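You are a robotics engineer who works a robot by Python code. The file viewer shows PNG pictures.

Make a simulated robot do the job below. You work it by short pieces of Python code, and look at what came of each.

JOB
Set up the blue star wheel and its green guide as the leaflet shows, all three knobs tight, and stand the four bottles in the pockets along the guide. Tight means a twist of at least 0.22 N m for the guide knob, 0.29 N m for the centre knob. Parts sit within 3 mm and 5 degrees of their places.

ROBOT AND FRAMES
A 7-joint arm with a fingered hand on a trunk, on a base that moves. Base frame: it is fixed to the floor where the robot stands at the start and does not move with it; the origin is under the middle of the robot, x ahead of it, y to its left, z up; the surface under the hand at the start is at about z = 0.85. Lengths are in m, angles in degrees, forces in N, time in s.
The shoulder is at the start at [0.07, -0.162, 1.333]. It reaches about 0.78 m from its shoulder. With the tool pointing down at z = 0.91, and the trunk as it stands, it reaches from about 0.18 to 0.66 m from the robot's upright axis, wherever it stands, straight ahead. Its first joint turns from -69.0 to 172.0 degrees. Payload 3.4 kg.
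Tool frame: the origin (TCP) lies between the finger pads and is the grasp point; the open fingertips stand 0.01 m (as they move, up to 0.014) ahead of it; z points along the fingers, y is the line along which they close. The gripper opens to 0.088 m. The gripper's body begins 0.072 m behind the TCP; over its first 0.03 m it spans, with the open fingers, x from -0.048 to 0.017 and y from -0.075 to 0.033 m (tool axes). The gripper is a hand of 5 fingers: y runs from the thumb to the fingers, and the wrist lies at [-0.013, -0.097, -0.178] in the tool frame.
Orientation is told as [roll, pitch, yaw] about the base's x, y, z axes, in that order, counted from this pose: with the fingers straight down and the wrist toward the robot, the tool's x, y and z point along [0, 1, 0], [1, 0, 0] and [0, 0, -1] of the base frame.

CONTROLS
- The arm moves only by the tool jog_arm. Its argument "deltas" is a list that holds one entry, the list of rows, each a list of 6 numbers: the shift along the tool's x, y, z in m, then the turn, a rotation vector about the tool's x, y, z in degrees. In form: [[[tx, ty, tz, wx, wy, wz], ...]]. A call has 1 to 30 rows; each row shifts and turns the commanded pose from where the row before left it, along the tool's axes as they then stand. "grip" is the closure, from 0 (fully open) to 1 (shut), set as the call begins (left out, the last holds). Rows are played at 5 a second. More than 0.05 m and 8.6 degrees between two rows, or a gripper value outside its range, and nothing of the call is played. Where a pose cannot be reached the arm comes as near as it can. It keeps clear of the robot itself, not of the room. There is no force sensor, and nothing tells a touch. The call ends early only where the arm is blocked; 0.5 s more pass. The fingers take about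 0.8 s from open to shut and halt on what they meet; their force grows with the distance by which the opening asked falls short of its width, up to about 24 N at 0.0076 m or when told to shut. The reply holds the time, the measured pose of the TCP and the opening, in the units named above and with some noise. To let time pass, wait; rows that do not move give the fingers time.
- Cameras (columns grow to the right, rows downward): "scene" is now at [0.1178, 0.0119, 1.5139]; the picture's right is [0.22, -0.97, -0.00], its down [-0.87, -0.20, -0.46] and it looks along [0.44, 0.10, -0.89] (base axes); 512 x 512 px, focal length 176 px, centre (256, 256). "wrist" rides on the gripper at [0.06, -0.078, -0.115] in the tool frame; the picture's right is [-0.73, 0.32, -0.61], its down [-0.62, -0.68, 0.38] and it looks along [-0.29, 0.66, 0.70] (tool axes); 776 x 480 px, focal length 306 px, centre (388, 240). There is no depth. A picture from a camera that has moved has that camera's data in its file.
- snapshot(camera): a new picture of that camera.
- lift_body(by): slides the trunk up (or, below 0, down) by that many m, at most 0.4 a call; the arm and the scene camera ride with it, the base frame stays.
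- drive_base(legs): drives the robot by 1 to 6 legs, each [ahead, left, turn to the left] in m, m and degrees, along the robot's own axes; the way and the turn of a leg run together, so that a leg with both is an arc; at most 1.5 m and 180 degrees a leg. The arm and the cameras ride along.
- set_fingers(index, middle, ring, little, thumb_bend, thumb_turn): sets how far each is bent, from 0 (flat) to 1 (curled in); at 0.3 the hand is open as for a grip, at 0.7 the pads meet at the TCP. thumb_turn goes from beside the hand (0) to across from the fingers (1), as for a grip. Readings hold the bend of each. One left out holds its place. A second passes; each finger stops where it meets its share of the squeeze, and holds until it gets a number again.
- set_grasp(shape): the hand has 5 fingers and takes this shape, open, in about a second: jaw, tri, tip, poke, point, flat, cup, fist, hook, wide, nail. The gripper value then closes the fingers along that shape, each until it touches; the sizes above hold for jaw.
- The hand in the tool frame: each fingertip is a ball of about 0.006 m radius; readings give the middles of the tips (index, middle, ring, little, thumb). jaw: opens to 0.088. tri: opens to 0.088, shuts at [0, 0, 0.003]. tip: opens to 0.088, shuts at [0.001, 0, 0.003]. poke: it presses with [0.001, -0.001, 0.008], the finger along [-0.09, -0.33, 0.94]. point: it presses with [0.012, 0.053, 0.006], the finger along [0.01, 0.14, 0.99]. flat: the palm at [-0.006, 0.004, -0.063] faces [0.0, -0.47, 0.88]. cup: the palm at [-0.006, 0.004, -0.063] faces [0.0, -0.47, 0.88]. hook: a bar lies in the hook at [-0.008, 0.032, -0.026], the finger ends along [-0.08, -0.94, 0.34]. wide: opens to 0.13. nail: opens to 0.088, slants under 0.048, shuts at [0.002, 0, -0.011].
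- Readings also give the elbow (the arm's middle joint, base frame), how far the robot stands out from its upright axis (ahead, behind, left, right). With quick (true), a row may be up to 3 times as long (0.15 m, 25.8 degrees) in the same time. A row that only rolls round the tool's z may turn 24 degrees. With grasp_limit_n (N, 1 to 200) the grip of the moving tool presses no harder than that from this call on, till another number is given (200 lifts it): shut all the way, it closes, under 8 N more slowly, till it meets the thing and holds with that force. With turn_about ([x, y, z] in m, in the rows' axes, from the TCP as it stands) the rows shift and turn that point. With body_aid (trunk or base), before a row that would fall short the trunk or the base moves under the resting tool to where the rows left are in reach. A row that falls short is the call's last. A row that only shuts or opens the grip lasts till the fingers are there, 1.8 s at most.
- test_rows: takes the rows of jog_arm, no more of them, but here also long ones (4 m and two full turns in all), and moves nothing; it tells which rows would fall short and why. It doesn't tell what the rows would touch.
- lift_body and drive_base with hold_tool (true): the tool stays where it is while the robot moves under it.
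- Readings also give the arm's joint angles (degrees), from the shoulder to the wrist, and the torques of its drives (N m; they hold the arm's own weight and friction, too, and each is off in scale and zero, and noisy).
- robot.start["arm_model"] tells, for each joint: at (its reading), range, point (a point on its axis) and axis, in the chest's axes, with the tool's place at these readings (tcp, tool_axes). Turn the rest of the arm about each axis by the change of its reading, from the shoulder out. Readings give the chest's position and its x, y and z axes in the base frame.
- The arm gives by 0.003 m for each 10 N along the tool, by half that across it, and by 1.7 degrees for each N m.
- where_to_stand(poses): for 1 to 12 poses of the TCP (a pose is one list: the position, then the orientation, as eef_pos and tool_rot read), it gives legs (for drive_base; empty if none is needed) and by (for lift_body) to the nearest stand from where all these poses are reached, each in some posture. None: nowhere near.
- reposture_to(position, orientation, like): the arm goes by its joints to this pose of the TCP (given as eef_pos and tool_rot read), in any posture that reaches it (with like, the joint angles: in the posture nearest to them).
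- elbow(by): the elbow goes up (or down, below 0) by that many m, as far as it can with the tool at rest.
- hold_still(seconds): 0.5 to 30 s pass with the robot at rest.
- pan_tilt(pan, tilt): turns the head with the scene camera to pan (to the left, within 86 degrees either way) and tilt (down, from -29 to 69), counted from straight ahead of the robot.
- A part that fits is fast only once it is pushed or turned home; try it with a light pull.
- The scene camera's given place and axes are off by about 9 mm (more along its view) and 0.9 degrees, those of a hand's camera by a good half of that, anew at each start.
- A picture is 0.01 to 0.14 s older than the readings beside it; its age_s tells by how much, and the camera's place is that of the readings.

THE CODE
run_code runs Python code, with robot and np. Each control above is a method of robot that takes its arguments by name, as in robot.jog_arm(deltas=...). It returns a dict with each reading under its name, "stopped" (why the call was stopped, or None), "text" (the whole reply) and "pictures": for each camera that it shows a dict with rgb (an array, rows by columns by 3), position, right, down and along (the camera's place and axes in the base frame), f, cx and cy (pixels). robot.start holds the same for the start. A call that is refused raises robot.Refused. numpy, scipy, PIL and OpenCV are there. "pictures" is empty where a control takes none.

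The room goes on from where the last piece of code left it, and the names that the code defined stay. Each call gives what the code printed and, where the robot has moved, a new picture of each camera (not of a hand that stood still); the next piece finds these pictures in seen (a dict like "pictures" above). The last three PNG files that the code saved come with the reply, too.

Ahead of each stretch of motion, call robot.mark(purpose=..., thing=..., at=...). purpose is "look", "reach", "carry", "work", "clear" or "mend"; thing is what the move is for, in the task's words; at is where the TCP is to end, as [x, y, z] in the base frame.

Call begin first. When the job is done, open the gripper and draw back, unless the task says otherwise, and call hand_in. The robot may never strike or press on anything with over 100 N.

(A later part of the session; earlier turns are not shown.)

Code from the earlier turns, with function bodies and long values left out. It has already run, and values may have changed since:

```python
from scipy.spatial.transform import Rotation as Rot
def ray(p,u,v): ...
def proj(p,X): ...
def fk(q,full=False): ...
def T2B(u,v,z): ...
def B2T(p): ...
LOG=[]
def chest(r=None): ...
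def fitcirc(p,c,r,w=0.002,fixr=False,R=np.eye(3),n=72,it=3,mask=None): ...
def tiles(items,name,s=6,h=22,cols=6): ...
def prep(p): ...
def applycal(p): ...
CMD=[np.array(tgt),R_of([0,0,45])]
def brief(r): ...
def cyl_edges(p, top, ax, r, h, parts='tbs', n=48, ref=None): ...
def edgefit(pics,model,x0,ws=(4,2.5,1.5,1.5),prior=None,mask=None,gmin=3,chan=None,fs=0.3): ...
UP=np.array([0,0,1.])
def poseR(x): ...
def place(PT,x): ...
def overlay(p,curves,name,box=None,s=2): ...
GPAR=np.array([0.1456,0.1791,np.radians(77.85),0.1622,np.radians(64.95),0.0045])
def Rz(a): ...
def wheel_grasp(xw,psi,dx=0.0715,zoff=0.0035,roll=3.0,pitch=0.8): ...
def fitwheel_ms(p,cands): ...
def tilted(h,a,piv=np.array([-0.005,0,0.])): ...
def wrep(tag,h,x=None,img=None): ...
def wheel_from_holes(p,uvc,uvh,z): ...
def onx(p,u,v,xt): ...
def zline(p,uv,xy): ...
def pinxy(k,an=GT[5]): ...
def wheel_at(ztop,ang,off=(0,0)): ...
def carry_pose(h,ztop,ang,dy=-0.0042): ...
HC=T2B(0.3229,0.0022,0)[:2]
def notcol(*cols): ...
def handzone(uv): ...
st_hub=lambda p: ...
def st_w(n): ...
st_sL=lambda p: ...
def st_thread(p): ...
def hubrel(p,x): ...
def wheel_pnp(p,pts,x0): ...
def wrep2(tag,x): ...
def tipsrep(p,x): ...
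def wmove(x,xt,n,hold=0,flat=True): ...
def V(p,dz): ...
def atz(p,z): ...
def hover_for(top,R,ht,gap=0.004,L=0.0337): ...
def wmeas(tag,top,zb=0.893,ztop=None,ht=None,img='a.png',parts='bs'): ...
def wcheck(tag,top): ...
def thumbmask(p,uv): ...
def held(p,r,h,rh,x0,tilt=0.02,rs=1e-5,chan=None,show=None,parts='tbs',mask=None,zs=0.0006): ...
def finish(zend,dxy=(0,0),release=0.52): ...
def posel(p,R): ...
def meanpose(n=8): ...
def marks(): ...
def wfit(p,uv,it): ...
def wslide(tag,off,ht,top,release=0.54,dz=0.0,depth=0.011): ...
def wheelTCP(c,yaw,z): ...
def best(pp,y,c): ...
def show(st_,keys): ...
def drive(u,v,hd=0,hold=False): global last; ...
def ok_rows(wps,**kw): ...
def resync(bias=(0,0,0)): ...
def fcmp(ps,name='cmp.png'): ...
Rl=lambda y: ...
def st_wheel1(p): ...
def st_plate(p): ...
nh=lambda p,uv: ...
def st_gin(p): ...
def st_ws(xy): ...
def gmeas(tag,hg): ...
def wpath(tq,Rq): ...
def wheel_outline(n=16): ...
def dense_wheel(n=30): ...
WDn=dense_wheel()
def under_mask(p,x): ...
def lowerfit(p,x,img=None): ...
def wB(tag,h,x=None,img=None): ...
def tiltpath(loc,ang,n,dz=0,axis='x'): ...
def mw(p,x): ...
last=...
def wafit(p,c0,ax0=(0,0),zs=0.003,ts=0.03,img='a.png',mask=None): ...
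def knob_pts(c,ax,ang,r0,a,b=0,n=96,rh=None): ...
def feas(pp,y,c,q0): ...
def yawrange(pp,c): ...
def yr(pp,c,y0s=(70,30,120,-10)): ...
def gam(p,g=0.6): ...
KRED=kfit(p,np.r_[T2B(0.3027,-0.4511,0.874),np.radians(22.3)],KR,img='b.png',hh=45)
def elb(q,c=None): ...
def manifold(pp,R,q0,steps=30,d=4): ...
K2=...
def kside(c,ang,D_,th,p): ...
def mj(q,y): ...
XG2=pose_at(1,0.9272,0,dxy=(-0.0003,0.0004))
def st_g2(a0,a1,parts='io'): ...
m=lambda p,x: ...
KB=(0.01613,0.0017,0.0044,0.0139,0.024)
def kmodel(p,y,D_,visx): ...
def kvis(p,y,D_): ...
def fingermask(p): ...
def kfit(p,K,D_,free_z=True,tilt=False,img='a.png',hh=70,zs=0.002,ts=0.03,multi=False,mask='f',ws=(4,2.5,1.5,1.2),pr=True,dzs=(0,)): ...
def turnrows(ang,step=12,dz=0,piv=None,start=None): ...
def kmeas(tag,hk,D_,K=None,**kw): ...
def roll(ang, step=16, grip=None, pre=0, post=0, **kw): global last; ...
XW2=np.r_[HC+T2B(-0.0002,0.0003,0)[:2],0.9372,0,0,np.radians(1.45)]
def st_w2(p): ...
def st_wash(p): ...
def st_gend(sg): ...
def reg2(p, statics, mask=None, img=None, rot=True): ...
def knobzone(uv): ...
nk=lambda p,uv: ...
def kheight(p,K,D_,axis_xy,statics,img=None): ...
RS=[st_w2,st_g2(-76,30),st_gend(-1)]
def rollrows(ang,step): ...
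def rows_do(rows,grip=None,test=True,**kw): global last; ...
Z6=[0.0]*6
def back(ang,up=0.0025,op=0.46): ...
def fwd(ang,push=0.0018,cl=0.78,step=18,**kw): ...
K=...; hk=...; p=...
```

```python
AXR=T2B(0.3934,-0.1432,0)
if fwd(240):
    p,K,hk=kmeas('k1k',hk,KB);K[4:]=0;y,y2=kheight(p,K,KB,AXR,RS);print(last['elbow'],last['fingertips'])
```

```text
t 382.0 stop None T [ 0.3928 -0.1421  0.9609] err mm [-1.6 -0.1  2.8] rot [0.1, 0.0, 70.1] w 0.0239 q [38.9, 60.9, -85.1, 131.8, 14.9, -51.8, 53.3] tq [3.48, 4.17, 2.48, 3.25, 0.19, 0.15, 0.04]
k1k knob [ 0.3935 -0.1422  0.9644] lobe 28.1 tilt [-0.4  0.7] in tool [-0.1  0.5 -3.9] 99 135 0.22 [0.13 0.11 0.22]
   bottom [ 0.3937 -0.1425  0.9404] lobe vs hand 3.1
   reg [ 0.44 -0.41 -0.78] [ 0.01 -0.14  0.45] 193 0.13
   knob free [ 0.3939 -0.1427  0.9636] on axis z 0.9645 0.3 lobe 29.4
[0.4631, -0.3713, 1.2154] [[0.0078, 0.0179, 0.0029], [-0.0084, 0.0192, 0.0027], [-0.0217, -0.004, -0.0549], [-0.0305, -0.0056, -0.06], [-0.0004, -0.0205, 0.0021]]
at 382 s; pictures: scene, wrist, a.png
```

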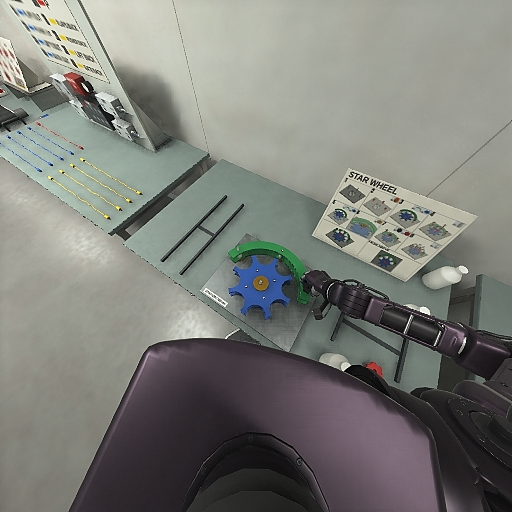

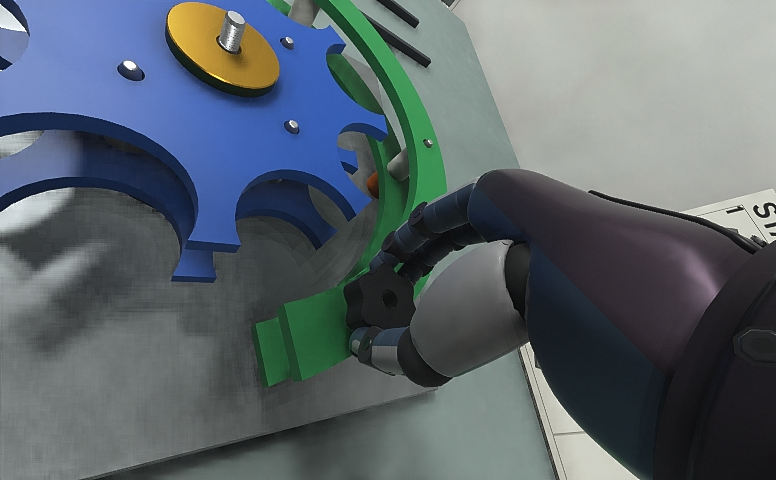

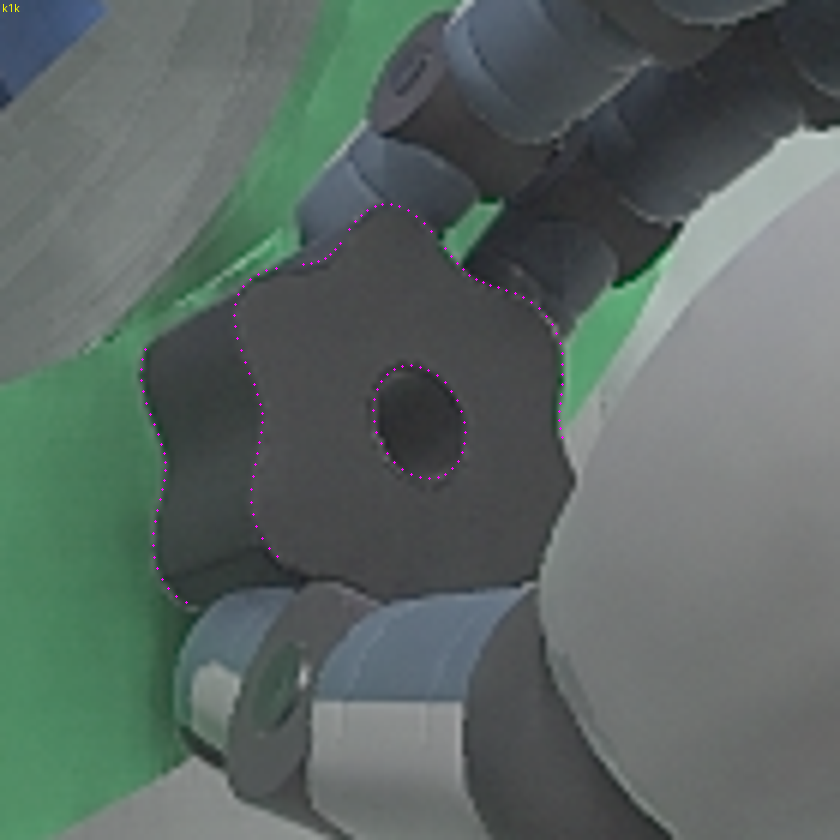

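```python
for j in range(2):
    if not back(240,up=0.0012 if j==0 else 0.0005):break
    if not fwd(240,push=0.0012):break
    p,K,hk=kmeas('k1l%d'%j,hk,KB);K[4:]=0;y,y2=kheight(p,K,KB,AXR,RS)
    if y[2]<0.9622:break
```

```text
t 385.5 stop None T [ 0.392  -0.144   0.9605] err mm [-2.4 -2.   1.2] rot [-0.3, -0.2, -49.8] w 0.0477 q [92.5, 5.7, -143.4, 115.7, 78.9, -77.2, -162.5] tq [10.17, 0.62, 2.47, 1.16, 0.04, -0.39, -0.03]
t 390.2 stop None T [ 0.3934 -0.1436  0.9595] err mm [-1.  -1.6  1.4] rot [0.3, 0.1, 69.6] w 0.0248 q [39.0, 61.1, -85.1, 132.0, 14.9, -51.9, 53.8] tq [4.29, 4.06, 2.45, 4.02, -0.02, 0.23, 0.03]
k1l0 knob [ 0.394  -0.1426  0.9629] lobe 30.7 tilt [-0.6  1.1] in tool [ 0.5  0.9 -3.5] 107 142 0.19 [0.13 0.11 0.21]
   bottom [ 0.3942 -0.1431  0.9389] lobe vs hand 6.1
   reg [-0.04  0.06 -0.04] [ 0.18 -0.01  0.25] 199 0.11
   knob free [ 0.3939 -0.1427  0.963 ] on axis z 0.9638 0.3 lobe 31.5
t 394.4 stop None T [ 0.3932 -0.143   0.9602] err mm [-1.2 -1.   1.6] rot [-0.1, 0.0, -49.6] w 0.0474 q [94.8, 4.7, -144.3, 117.0, 80.2, -75.5, -162.2] tq [9.37, 0.0, 2.49, 0.93, 0.13, -0.48, 0.0]
t 399.1 stop None T [ 0.3951 -0.1443  0.96  ] err mm [ 0.7 -2.3  2.6] rot [0.1, 0.2, 69.7] w 0.0237 q [42.1, 61.6, -87.7, 133.2, 15.2, -52.5, 55.0] tq [3.74, 3.63, 2.34, 4.34, 0.13, 0.43, 0.09]
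k1l1 knob [ 0.3946 -0.1426  0.9629] lobe 36.6 tilt [-0.4  0.5] in tool [ 0.8  1.2 -3.4] 103 142 0.2 [0.14 0.13 0.24]
   bottom [ 0.3948 -0.1427  0.9389] lobe vs hand 11.9
   reg [-0.6  -0.03 -0.89] [-0.01  0.   -0.02] 199 0.11
   knob free [ 0.394  -0.1426  0.962 ] on axis z 0.963 0.3 lobe 36.2
at 399 s; pictures: scene, wrist, a.png
```

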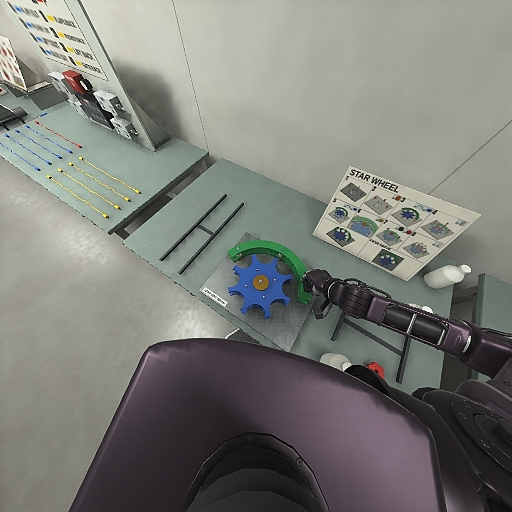

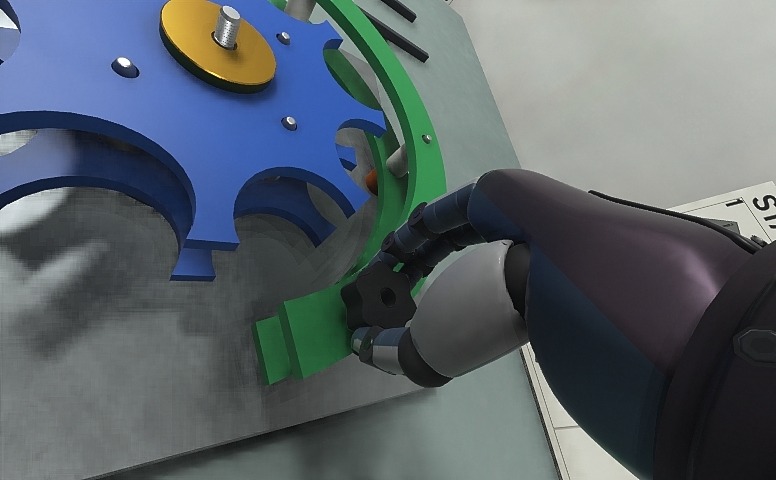

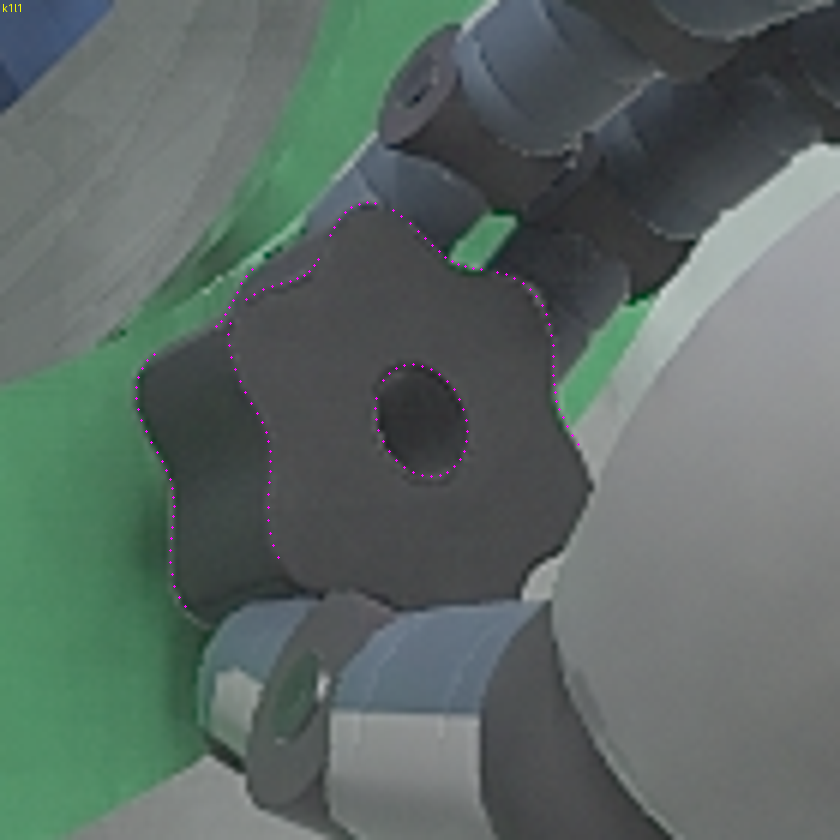

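```python
print(last['trunk travel left (down, up)'],last['robot x, y, heading'])
ok=back(250,up=0.0005) or back(191,up=0.0005)
if ok:
    p,K,hk=kmeas('k1m',hk,KB,img=None)
    fwd(110,push=0.0008,cl=0.85,grasp_limit_n=200)
    p,K,hk=kmeas('k1n',hk,KB);print(last['fingertips'])
```

```text
[-0.827, 0.113] [0.0692, -0.1342, 35.1]
t 403.6 stop None T [ 0.3919 -0.143   0.9598] err mm [-2.5 -1.   1.9] rot [0.0, 0.0, -39.6] w 0.0476 q [95.6, 3.0, -146.8, 120.5, 73.4, -75.1, -164.1] tq [9.86, 0.72, 2.47, 1.17, 0.17, -0.36, 0.0]
k1m knob [ 0.3924 -0.1432  0.9633] lobe 36.1 tilt [ 0.8 -1.2] in tool [ 0.2  1.3 -3.9] 107 159 0.21 [0.06 0.16 0.22]
   bottom [ 0.3921 -0.1427  0.9393] lobe vs hand 0.7
t 406.8 stop None T [ 0.3919 -0.1415  0.9575] err mm [-2.5  0.5  0.4] rot [0.0, -0.2, -150.1] w 0.0213 q [86.5, 28.6, -129.4, 96.7, 120.9, -65.3, -124.6] tq [10.44, 1.34, 2.82, 1.12, 0.28, -0.84, 0.15]
k1n knob [ 0.3939 -0.142   0.9645] lobe 55.9 tilt [-2.  -0.7] in tool [ 1.9 -0.9 -6.3] 85 140 0.27 [0.24 0.05 0.3 ]
   bottom [ 0.3947 -0.1417  0.9405] lobe vs hand 11.0
[[0.008, 0.0179, 0.0033], [-0.0085, 0.0166, 0.0021], [-0.0211, -0.0041, -0.0545], [-0.0308, -0.0055, -0.0597], [-0.0019, -0.0194, 0.0018]]
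at 407 s; pictures: scene, wrist, a.png
```

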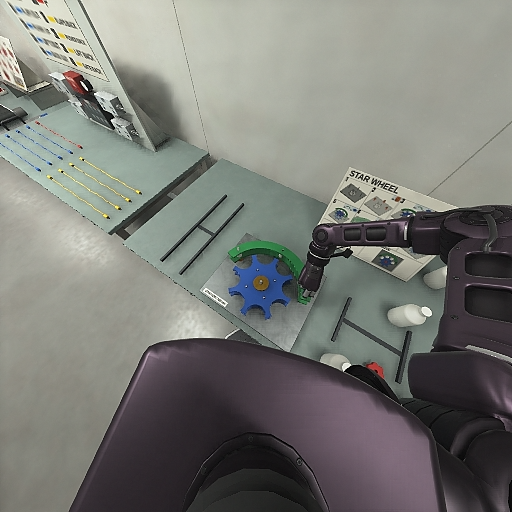

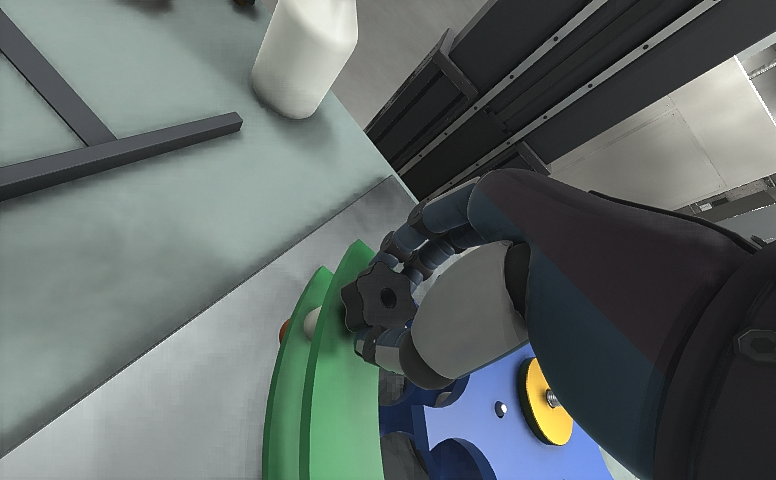

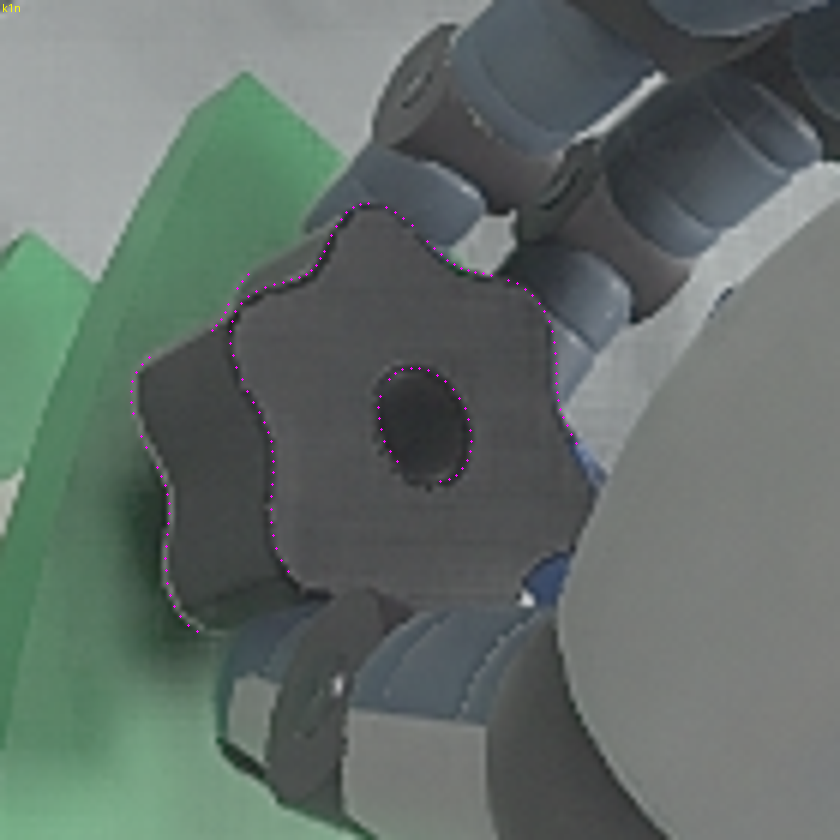

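```python
def tipx(): return np.round(np.array(last['fingertips'])[[0,1,4],:2]*1e3,1).tolist()
def twist_est(r=None,base=None):
    r=r or last;q=np.array(r['joint angles']);cp,cR=chest(r);pp,RR,ps,ax=fk(q,True)
    return np.vstack([np.cross(ax,pp-ps).T,ax.T]),cR
rows_do(rollrows(20,8))
p,K,hk=kmeas('k1o',hk,KB);print(tipx())
```

```text
t 407.9 stop None T [ 0.3945 -0.1408  0.9586] err mm [0.1 1.2 1.5] rot [-0.1, -0.2, -170.0] w 0.0213 q [84.0, 36.4, -124.5, 99.1, 121.2, -59.7, -111.6] tq [8.63, 1.72, 2.44, 1.27, 0.33, -1.13, 0.21]
k1o knob [ 0.3934 -0.1418  0.9623] lobe 33.9 tilt [-0.6  0.6] in tool [ 1.4  0.8 -4. ] 72 139 0.32 [0.22 0.09 0.29]
   bottom [ 0.3937 -0.142   0.9383] lobe vs hand 8.9
[[8.0, 17.9], [-8.7, 17.5], [-1.4, -18.7]]
at 408 s; pictures: scene, wrist, a.png
```

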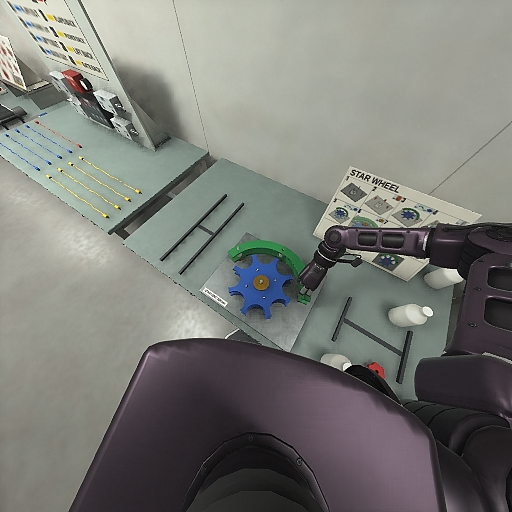

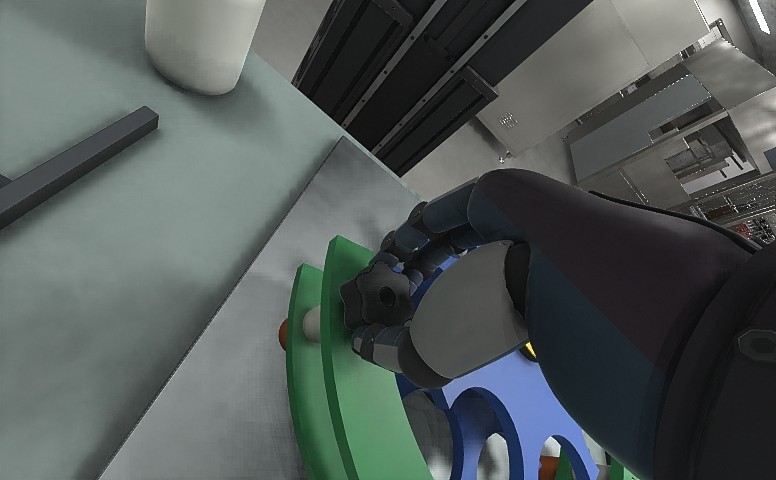

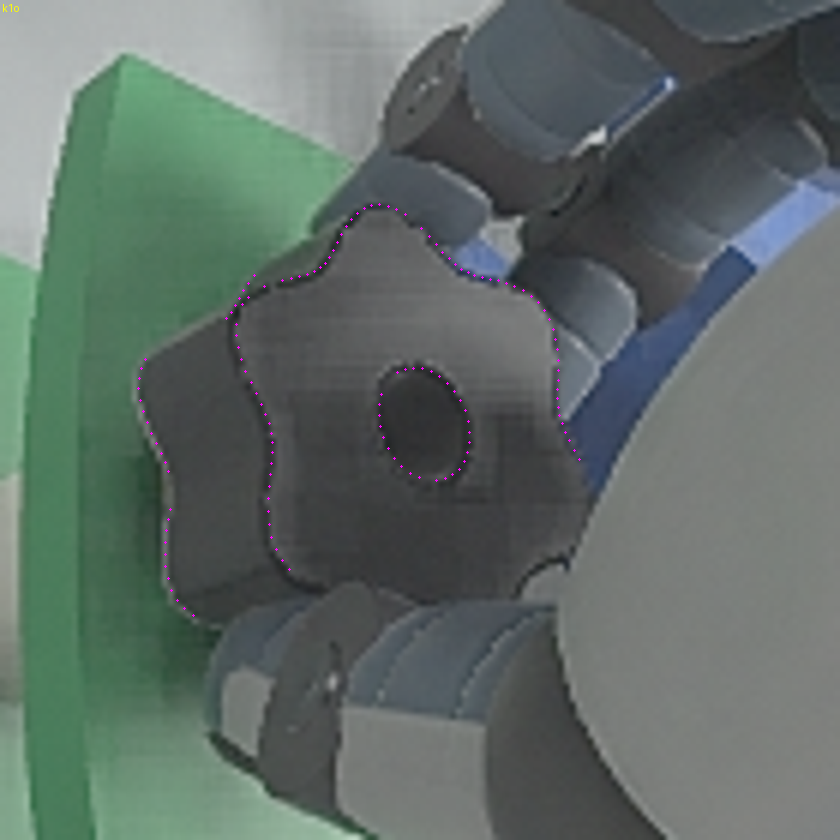

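```python
for j in range(2):
    rows_do(rollrows(60,16))
    p,K,hk=kmeas('k1p%d'%j,hk,KB);print(tipx())
    lag=(np.degrees(K[3])-(posel(*CMD)[5]-15)-30+20)%60-20
    if lag>15 or abs(last['fingertips'][4][0])>0.004:break
else:
    K[4:]=0;y,y2=kheight(p,K,KB,AXR,RS)
```

```text
t 409.2 stop None T [ 0.3966 -0.1435  0.9589] err mm [ 2.2 -1.5  1.8] rot [-0.1, -0.1, 129.9] w 0.0216 q [81.5, 54.3, -124.7, 115.0, 99.2, -25.3, -52.1] tq [6.38, 1.19, 2.68, 2.94, 0.3, -0.19, 0.14]
k1p0 knob [ 0.3947 -0.1434  0.9634] lobe 30.1 tilt [0.5 0.9] in tool [ 2.   0.3 -4.6] 87 138 0.23 [0.05 0.23 0.28]
   bottom [ 0.3945 -0.1438  0.9394] lobe vs hand 5.2
[[6.0, 18.9], [-9.1, 17.2], [1.2, -18.6]]
t 410.8 stop None T [ 0.3948 -0.1446  0.9583] err mm [ 0.4 -2.6  1.2] rot [-0.2, 0.1, 69.8] w 0.0217 q [42.3, 61.4, -88.4, 132.7, 14.6, -52.2, 55.4] tq [5.02, 2.61, 3.0, 4.55, 0.16, 0.79, 0.08]
k1p1 knob [ 0.3939 -0.1424  0.9617] lobe 32.4 tilt [-0.2  1.1] in tool [ 1.8  1.4 -3.5] 103 147 0.2 [0.13 0.11 0.22]
   bottom [ 0.394  -0.1429  0.9377] lobe vs hand 7.7
[[6.0, 18.9], [-9.1, 17.2], [-1.5, -17.1]]
   reg [ 0.21 -0.01 -0.7 ] [ 0.09 -0.1   0.02] 193 0.11
   knob free [ 0.3941 -0.1425  0.961 ] on axis z 0.9622 0.3 lobe 32.5
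at 411 s; pictures: scene, wrist, a.png
```

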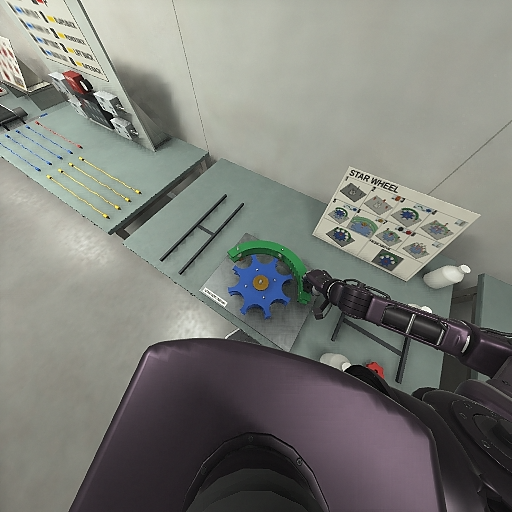

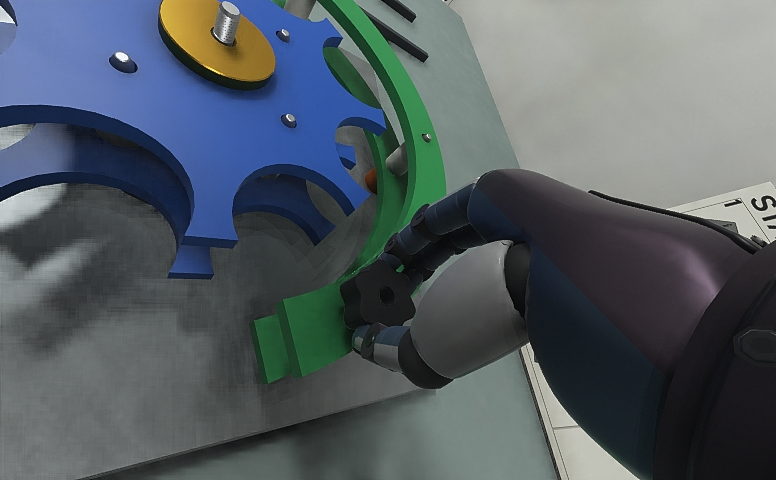

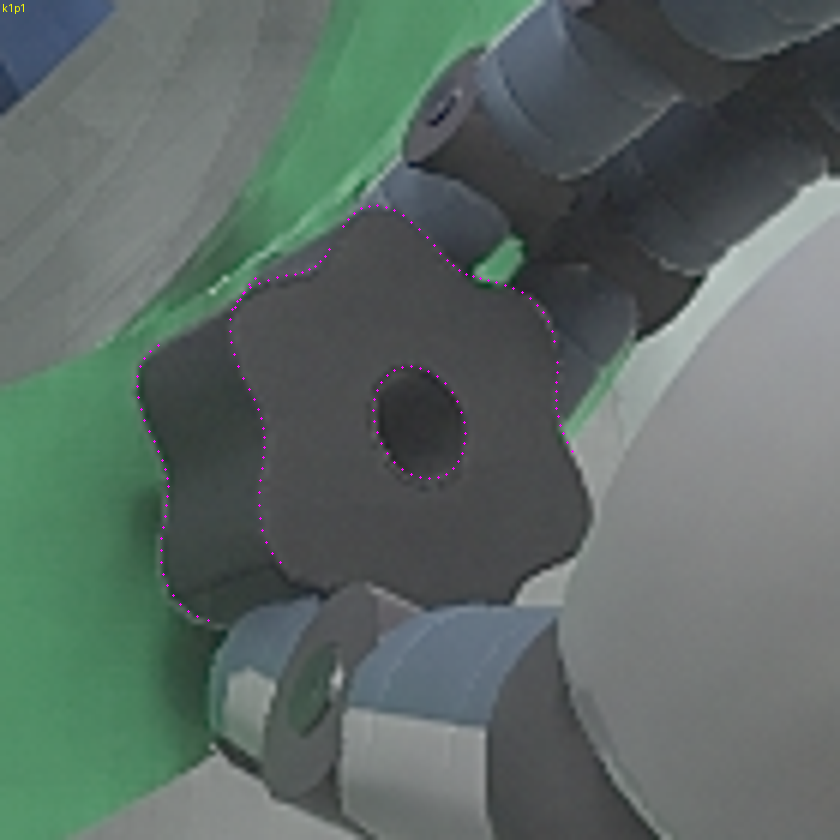

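```python
def lagof(K): return (np.degrees(K[3])-(posel(*CMD)[5]-15)-30+15)%60-15
ok=back(246,up=0.0) or back(187,up=0.0)
if ok:
    for j in range(4):
        if j==0: fwd(60,push=0.0005,cl=0.85,step=16)
        else: rows_do(rollrows(60,16))
        p,K,hk=kmeas('k1q%d'%j,np.array([0.0005,0.0005,-0.004]),KB);print(tipx(),round(lagof(K),1))
        if lagof(K)>14 or abs(last['fingertips'][4][0])>0.004:break
```

```text
t 415.2 stop None T [ 0.3925 -0.1421  0.9592] err mm [-1.9 -0.1  2.1] rot [-0.1, 0.1, -43.7] w 0.0476 q [94.6, 2.9, -146.6, 118.1, 75.8, -74.3, -163.2] tq [9.52, -0.02, 2.17, 1.11, 0.04, -0.36, 0.01]
t 417.8 stop None T [ 0.3925 -0.1428  0.9585] err mm [-1.9 -0.8  1.9] rot [-0.1, -0.1, -103.7] w 0.0222 q [89.9, 14.9, -136.1, 100.4, 107.8, -73.3, -146.3] tq [10.78, 0.83, 2.97, 0.27, 0.15, -0.76, 0.12]
k1q0 knob [ 0.3948 -0.142   0.9643] lobe 39.7 tilt [-1.6 -1.3] in tool [ 1.6 -0.9 -6.1] 95 123 0.19 [0.17 0.18 0.3 ]
   bottom [ 0.3955 -0.1415  0.9403] lobe vs hand 8.5
[[7.2, 18.1], [-9.4, 18.0], [-1.4, -18.4]] 8.7
t 419.1 stop None T [ 0.3926 -0.1408  0.9587] err mm [-1.8  1.2  2.1] rot [0.3, -0.1, -164.0] w 0.0213 q [83.7, 34.0, -125.5, 97.4, 120.6, -61.8, -115.6] tq [9.65, 1.8, 2.86, 1.07, 0.3, -1.06, 0.23]
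k1q1 knob [ 0.3933 -0.1418  0.963 ] lobe 40.1 tilt [-3.  -0.8] in tool [ 1.1  0.2 -4.7] 74 135 0.32 [0.26 0.07 0.33]
   bottom [ 0.3946 -0.1414  0.939 ] lobe vs hand 9.1
[[7.2, 18.1], [-7.8, 18.1], [-1.9, -18.9]] 9.1
t 420.4 stop None T [ 0.3937 -0.1425  0.9575] err mm [-0.6 -0.5  0.9] rot [0.2, 0.1, 135.9] w 0.0212 q [81.6, 51.9, -125.4, 112.1, 107.2, -27.9, -63.7] tq [8.25, 1.44, 3.27, 2.85, 0.37, -0.13, 0.13]
k1q2 knob [ 0.3932 -0.1432  0.9623] lobe 40.4 tilt [0.5 1.9] in tool [ 1.1 -0.3 -4.7] 86 138 0.27 [0.07 0.22 0.28]
   bottom [ 0.393  -0.144   0.9383] lobe vs hand 9.5
[[7.2, 18.1], [-7.8, 18.1], [-1.4, -18.9]] 9.4
t 421.7 stop None T [ 0.3949 -0.1451  0.9585] err mm [ 0.5 -3.1  1.9] rot [-0.1, 0.2, 76.1] w 0.0212 q [43.7, 62.1, -89.3, 130.7, 18.8, -46.7, 47.5] tq [3.97, 2.86, 2.89, 5.19, 0.24, 0.75, 0.15]
k1q3 knob [ 0.3942 -0.1428  0.9609] lobe 39.3 tilt [0.1 0.1] in tool [ 1.6  1.3 -3.1] 96 143 0.22 [0.14 0.15 0.26]
   bottom [ 0.3942 -0.1429  0.9369] lobe vs hand 8.2
[[7.2, 18.1], [-8.2, 16.9], [-0.1, -18.1]] 8.3
at 422 s; pictures: scene, wrist, a.png
```

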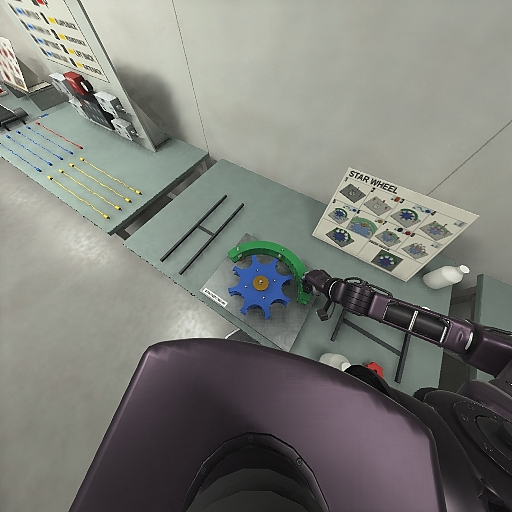

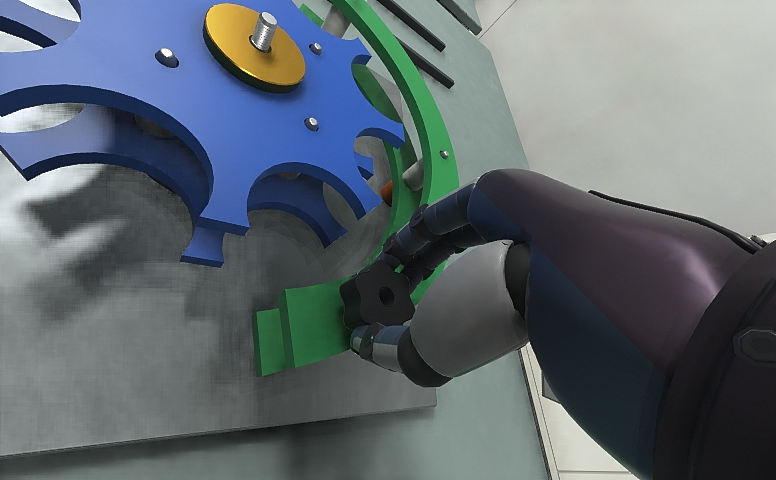

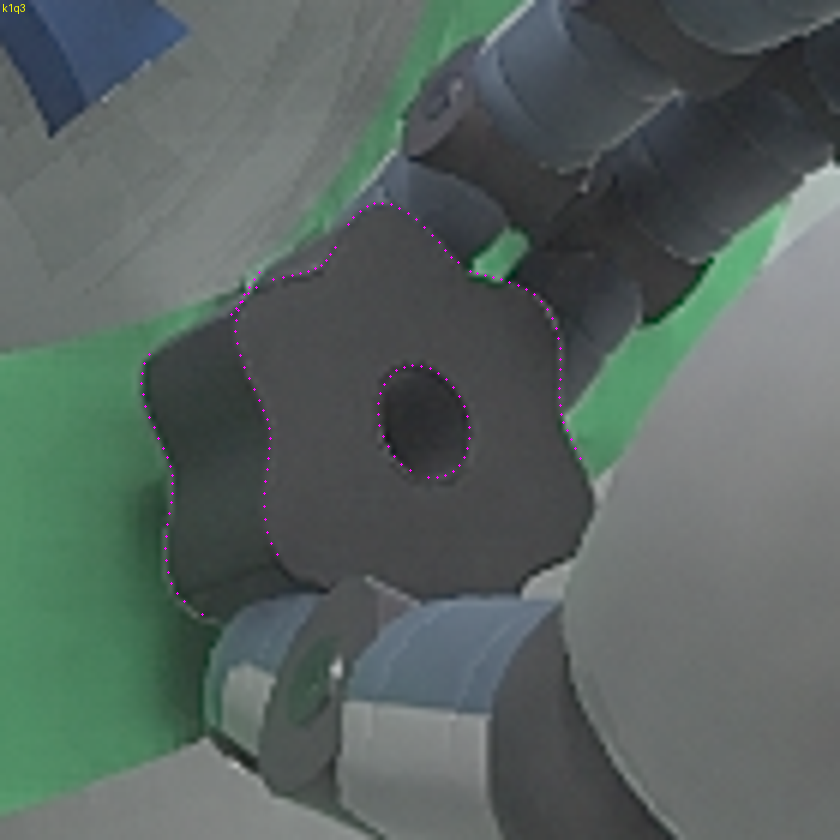

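```python
K[4:]=0;y,y2=kheight(p,K,KB,AXR,RS)
for tg in('k1i','k1k','k1l0','k1l1','k1p1','k1q3'):
    q=[a for a in LOG if a['tag']==tg][0]
    c0=proj(q,np.r_[AXR[:2],0.963]);cc,rr,e,fr=fitcirc(q,np.r_[AXR[:2]+T2B(0.0005,0.0005,0)[:2],0.9625],0.0045,0.002);uv=proj(q,cc);d=ray(q,*uv)
    A=np.c_[d,-UP];s_=np.linalg.lstsq(A,np.r_[AXR[:2]+T2B(0.0005,0.0005,0)[:2],0]-q['position'],rcond=None)[0];print(tg,uv.round(2),round(rr*1e3,2),round(s_[1],5))
```

```text
reg [-0.1   0.51 -0.96] [ 0.   -0.06  0.72] 200 0.13
   knob free [ 0.394  -0.1424  0.9601] on axis z 0.9612 0.38 lobe 39.4
k1i [391.23 298.66] 4.43 0.96465
k1k [390.18 299.44] 4.39 0.9637
k1l0 [388.82 298.16] 4.43 0.96296
k1l1 [388.48 297.05] 4.37 0.96223
k1p1 [387.17 295.47] 4.32 0.96138
k1q3 [387.05 296.4 ] 4.29 0.96044
at 422 s; pictures: none, as the robot has not moved
```

```python
it=[]
for tg in('k1d','k1e','k1f','k1g'):
    q=[a for a in LOG if a['tag']==tg][0]
    for nm,K_,D_,rb in(('k2',K2,KB,0.009),('red',KRED,(0.0225,0.0025,0.0054,0.016,0.026),0.011)):
        bst=None
        for H0 in(0.020,0.022,0.024,0.026):
            y0=np.r_[K_[:2],0.8497+H0,K_[3],0,0];vx=kvis(q,y0,D_)
            def m(p,u):
                y=np.r_[u[0],u[1],0.8497+u[2],K_[3],0,0];A,B=kmodel(p,y,(D_[0],D_[1],D_[2],u[3]),vx)
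                C,E=cyl_edges(p,np.r_[u[0],u[1],0.8507],UP,u[4],0.001,'b',n=60);k=slice(7,23)
                return np.vstack([A,C[k]]),np.vstack([B,E[k]])
            u,i=edgefit(q,m,np.r_[K_[:2],H0,D_[3],rb],ws=(2.5,1.5,1),gmin=2,mask=(lambda p,uv:uv[:,0]+uv[:,1]<proj(q,y0[:3])[0]+proj(q,y0[:3])[1]+9) if nm=='k2' else None)
            sc_=i['n']/(0.1+i['med'])
            if bst is None or sc_>bst[0]:bst=(sc_,u,i,m(q,u)[0])
        _,u,i,P_=bst;print(tg,nm,B2T(np.r_[u[:2],0]).round(4),(u[2:]*1e3).round(1),i['n'],i['med'])
        if tg in('k1d','k1g'):it.append((gam(q),proj(q,np.r_[u[:2],0.86]),[proj(q,P_)],tg))
tiles(it,'a.png',h=26,s=10,cols=2)
```

```text
k1d k2 [ 0.1972 -0.4495  0.    ] [18.2 14.2 18.6] 161 0.09
code24:9: RuntimeWarning: invalid value encountered in arccos
  F=frame(ax);v=F.T@(p['position']-top);a0=np.arctan2(v[1],v[0]);da=np.arccos(min(1,r/np.hypot(v[0],v[1])))
k1d red [ 0.308  -0.4394  0.    ] [29.7 13.3 -3.8] 233 0.19
k1e k2 [ 0.203  -0.4429  0.    ] [22.7 13.8 10. ] 170 0.1
k1e red [ 0.3079 -0.4399  0.    ] [29.2 13.3 -3. ] 230 0.18
k1f k2 [ 0.2006 -0.4436  0.    ] [22.  13.9 11.4] 163 0.1
k1f red [ 0.306  -0.4408  0.    ] [28.3 13.4  2. ] 234 0.18
k1g k2 [ 0.2013 -0.4458  0.    ] [20.9 14.1 13.7] 164 0.1
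k1g red [ 0.3085 -0.4401  0.    ] [28.9 13.3 -4. ] 233 0.19
at 422 s; pictures: a.png
```

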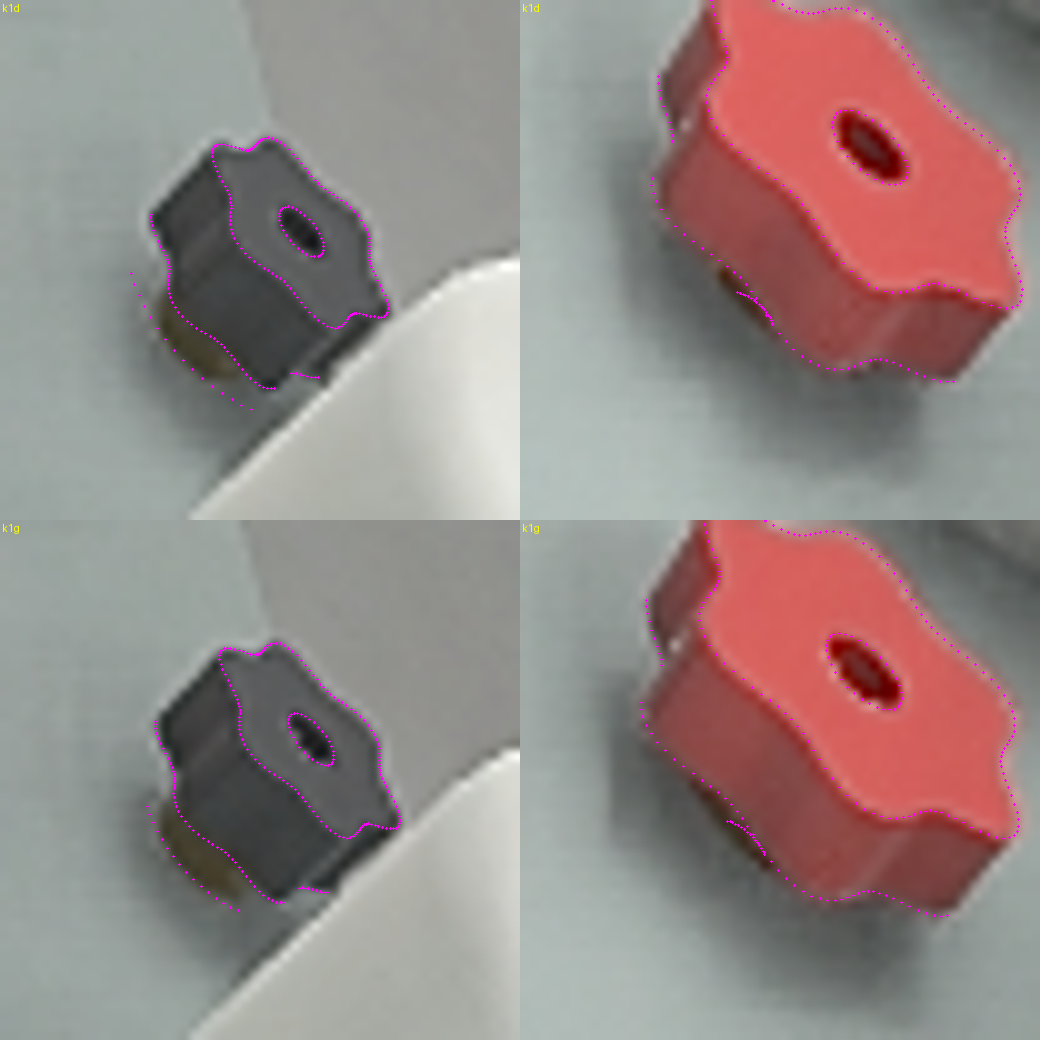

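```python
KB=(0.01613,0.0017,0.0044,0.0139,0.022)
def run_parts(tag,D_,parts,push=0.0008,cl=0.85,lim=14):
    global p,K,hk
    for j,a_ in enumerate(parts):
        ok=fwd(a_,push=push,cl=cl,step=16) if j==0 else rows_do(rollrows(a_,16))
        p,K,hk=kmeas('%s%d'%(tag,j),np.array([0.0005,0.0005,-0.004]),D_);lg=lagof(K);print('   tips',tipx(),'lag',round(lg,1))
        if not ok or lg>lim or lg<-3 or abs(last['fingertips'][4][0])>0.004:return False
    return True
ok=back(248,up=0.0) or back(188,up=0.0)
if ok and run_parts('k1r',KB,(80,80,88)):
    K[4:]=0;y,y2=kheight(p,K,KB,AXR,RS)
```

```text
t 426.1 stop None T [ 0.3938 -0.1429  0.9581] err mm [-0.6 -0.9  1.5] rot [-0.2, 0.0, -35.7] w 0.0487 q [94.6, 3.2, -147.1, 121.0, 70.0, -76.3, -165.6] tq [10.02, 0.63, 2.3, 1.56, 0.07, -0.37, 0.01]
t 429.0 stop None T [ 0.3926 -0.1438  0.9568] err mm [-1.8 -1.8  1. ] rot [-0.2, -0.1, -115.8] w 0.0227 q [88.2, 19.2, -132.8, 98.5, 110.8, -73.6, -140.9] tq [10.02, 0.53, 3.13, 1.28, 0.33, -0.21, -0.02]
k1r0 knob [ 0.3943 -0.1422  0.9625] lobe 22.5 tilt [-1.6 -0.6] in tool [ 0.3 -1.3 -5.9] 93 127 0.21 [0.21 0.14 0.3 ]
   bottom [ 0.3949 -0.142   0.9405] lobe vs hand 3.3
   tips [[6.9, 18.3], [-7.5, 19.8], [-0.8, -19.5]] lag 3.5
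t 430.7 stop None T [ 0.3926 -0.1434  0.9565] err mm [-1.8 -1.4  0.7] rot [0.0, -0.1, 164.4] w 0.0208 q [81.2, 44.7, -122.6, 103.7, 119.5, -46.4, -93.9] tq [8.43, 0.7, 4.31, 1.51, 0.69, 0.18, 0.12]
k1r1 knob [ 0.3945 -0.1435  0.9624] lobe 17.9 tilt [-1.4  2.5] in tool [ 0.  -0.8 -5.4] 75 126 0.26 [0.14 0.14 0.25]
   bottom [ 0.395  -0.1445  0.9404] lobe vs hand 18.6
   tips [[9.2, 16.1], [-7.7, 17.8], [-4.8, -18.8]] lag 18.9
at 431 s; pictures: scene, wrist, a.png
```

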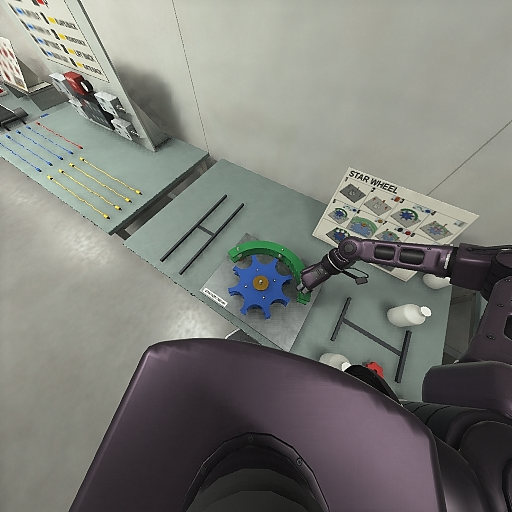

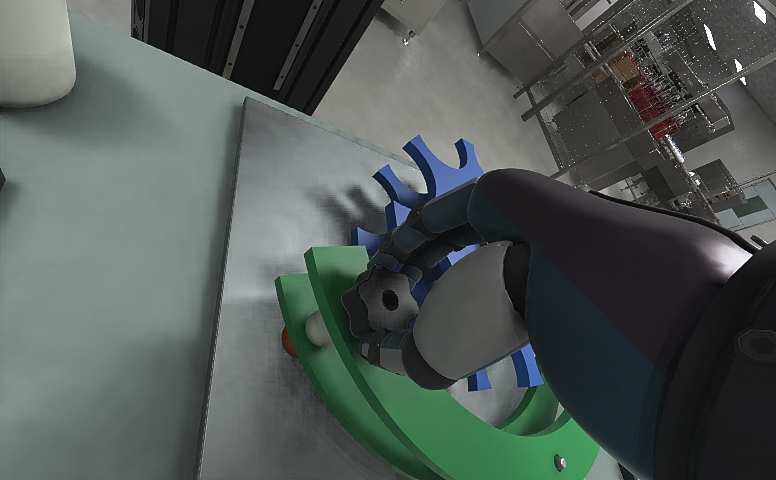

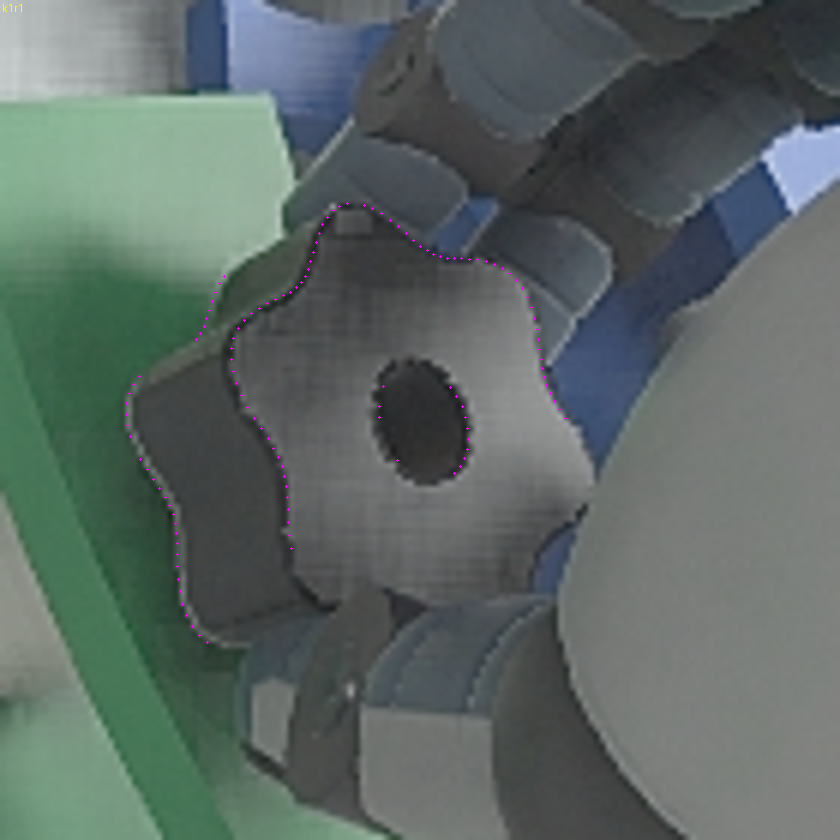

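```python
def wristM(q,tq):
    pp,RR,ps,ax=fk(np.array(q),True);A=ax[4:7]@RR   # axes in tool frame
    return np.linalg.solve(A,np.array(tq[-3:])),(ps[5]-pp)@RR
def twist(q,tq):
    M,w=wristM(q,tq);d=-w/np.linalg.norm(w);return M@d/d[2],M
for nm,q,tq in[('free',[92.3,6.3,-142.8,115.9,78.3,-77.6,-162.7],[0.16,-0.45,0.03]),('free',[91.5,19,-132.5,102.6,110.2,-75.8,-142.4],[0.22,-0.31,0.05]),('free',[158.5,131.8,-147.4,49.1,95.3,-74.3,-104.4],[0.45,-0.07,0.05]),('free',[35.9,34.4,-37.8,70.7,67.2,-56,-36.9],[0.25,0.5,0.0]),('free',[60.7,9.4,-73.3,34.3,84.7,-39.2,-33.8],[0.2,0.42,-0.02]),('free',[94.6,3.2,-147.1,121.0,70.0,-76.3,-165.6],[0.07,-0.37,0.01]),
 ('run',[84,36.4,-124.5,99.1,121.2,-59.7,-111.6],[0.33,-1.13,0.21]),('run',[81.5,54.3,-124.7,115,99.2,-25.3,-52.1],[0.3,-0.19,0.14]),('run',[43.7,62.1,-89.3,130.7,18.8,-46.7,47.5],[0.24,0.75,0.15]),('run',[81.6,51.9,-125.4,112.1,107.2,-27.9,-63.7],[0.37,-0.13,0.13]),('run',[88.2,19.2,-132.8,98.5,110.8,-73.6,-140.9],[0.33,-0.21,-0.02]),('now',last['joint angles'],last['joint torques'])]:
    t_,M=twist(q,tq);print(nm,round(t_,3),M.round(2))
print(wristM(q,tq)[1],fk(np.array(q),True)[3][6]@fk(np.array(q),True)[1])
```

```text
free 0.003 [-0.48  0.01  0.03]
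free 0.026 [-0.38  0.05  0.03]
free 0.031 [-0.46 -0.01  0.07]
free -0.031 [-0.58 -0.05  0.04]
free -0.069 [-0.54  0.03 -0.05]
free -0.02 [-0.38  0.03 -0.01]
run 0.03 [-0.66  0.89 -0.41]
run 0.076 [-0.2   0.4  -0.13]
run 0.03 [-0.37  0.63 -0.29]
run 0.056 [-0.43  0.36 -0.11]
run -0.027 [-0.38 -0.12  0.07]
now 0.116 [-0.82 -0.12  0.24]
[-0.01266563 -0.09679749 -0.1778178 ] [0.00001587 0.60186958 0.79860093]
at 431 s; pictures: none, as the robot has not moved
```

```python
def tstep(tag,a_,D_,n=2):
    global p,K,hk
    rows_do([[0,0,0,0,0,a_/n]]*n)
    t_,M=twist(last['joint angles'],last['joint torques'])
    p,K,hk=kmeas(tag,hk,D_);print('   twist',round(t_,3),M.round(2),'tips',tipx(),'lag',round(lagof(K),1))
    return t_
tstep('k1s0',10,KB)
```

```text
t 431.6 stop None T [ 0.3947 -0.142   0.9564] err mm [ 0.3 -0.   0.6] rot [0.3, 0.0, 154.6] w 0.0208 q [81.3, 47.4, -123.4, 106.4, 117.5, -40.3, -85.4] tq [8.01, 1.32, 4.08, 1.92, 0.79, -0.11, 0.28]
k1s0 knob [ 0.3951 -0.1432  0.9624] lobe 7.7 tilt [-1.   2.5] in tool [ 0.5 -0.6 -5.3] 74 128 0.27 [0.15 0.2  0.33]
   bottom [ 0.3955 -0.1442  0.9404] lobe vs hand 18.1
   twist 0.222 [-0.88  0.31  0.11] tips [[7.8, 17.4], [-9.0, 15.7], [-3.8, -17.6]] lag 18.7
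at 432 s; pictures: scene, wrist, a.png
```

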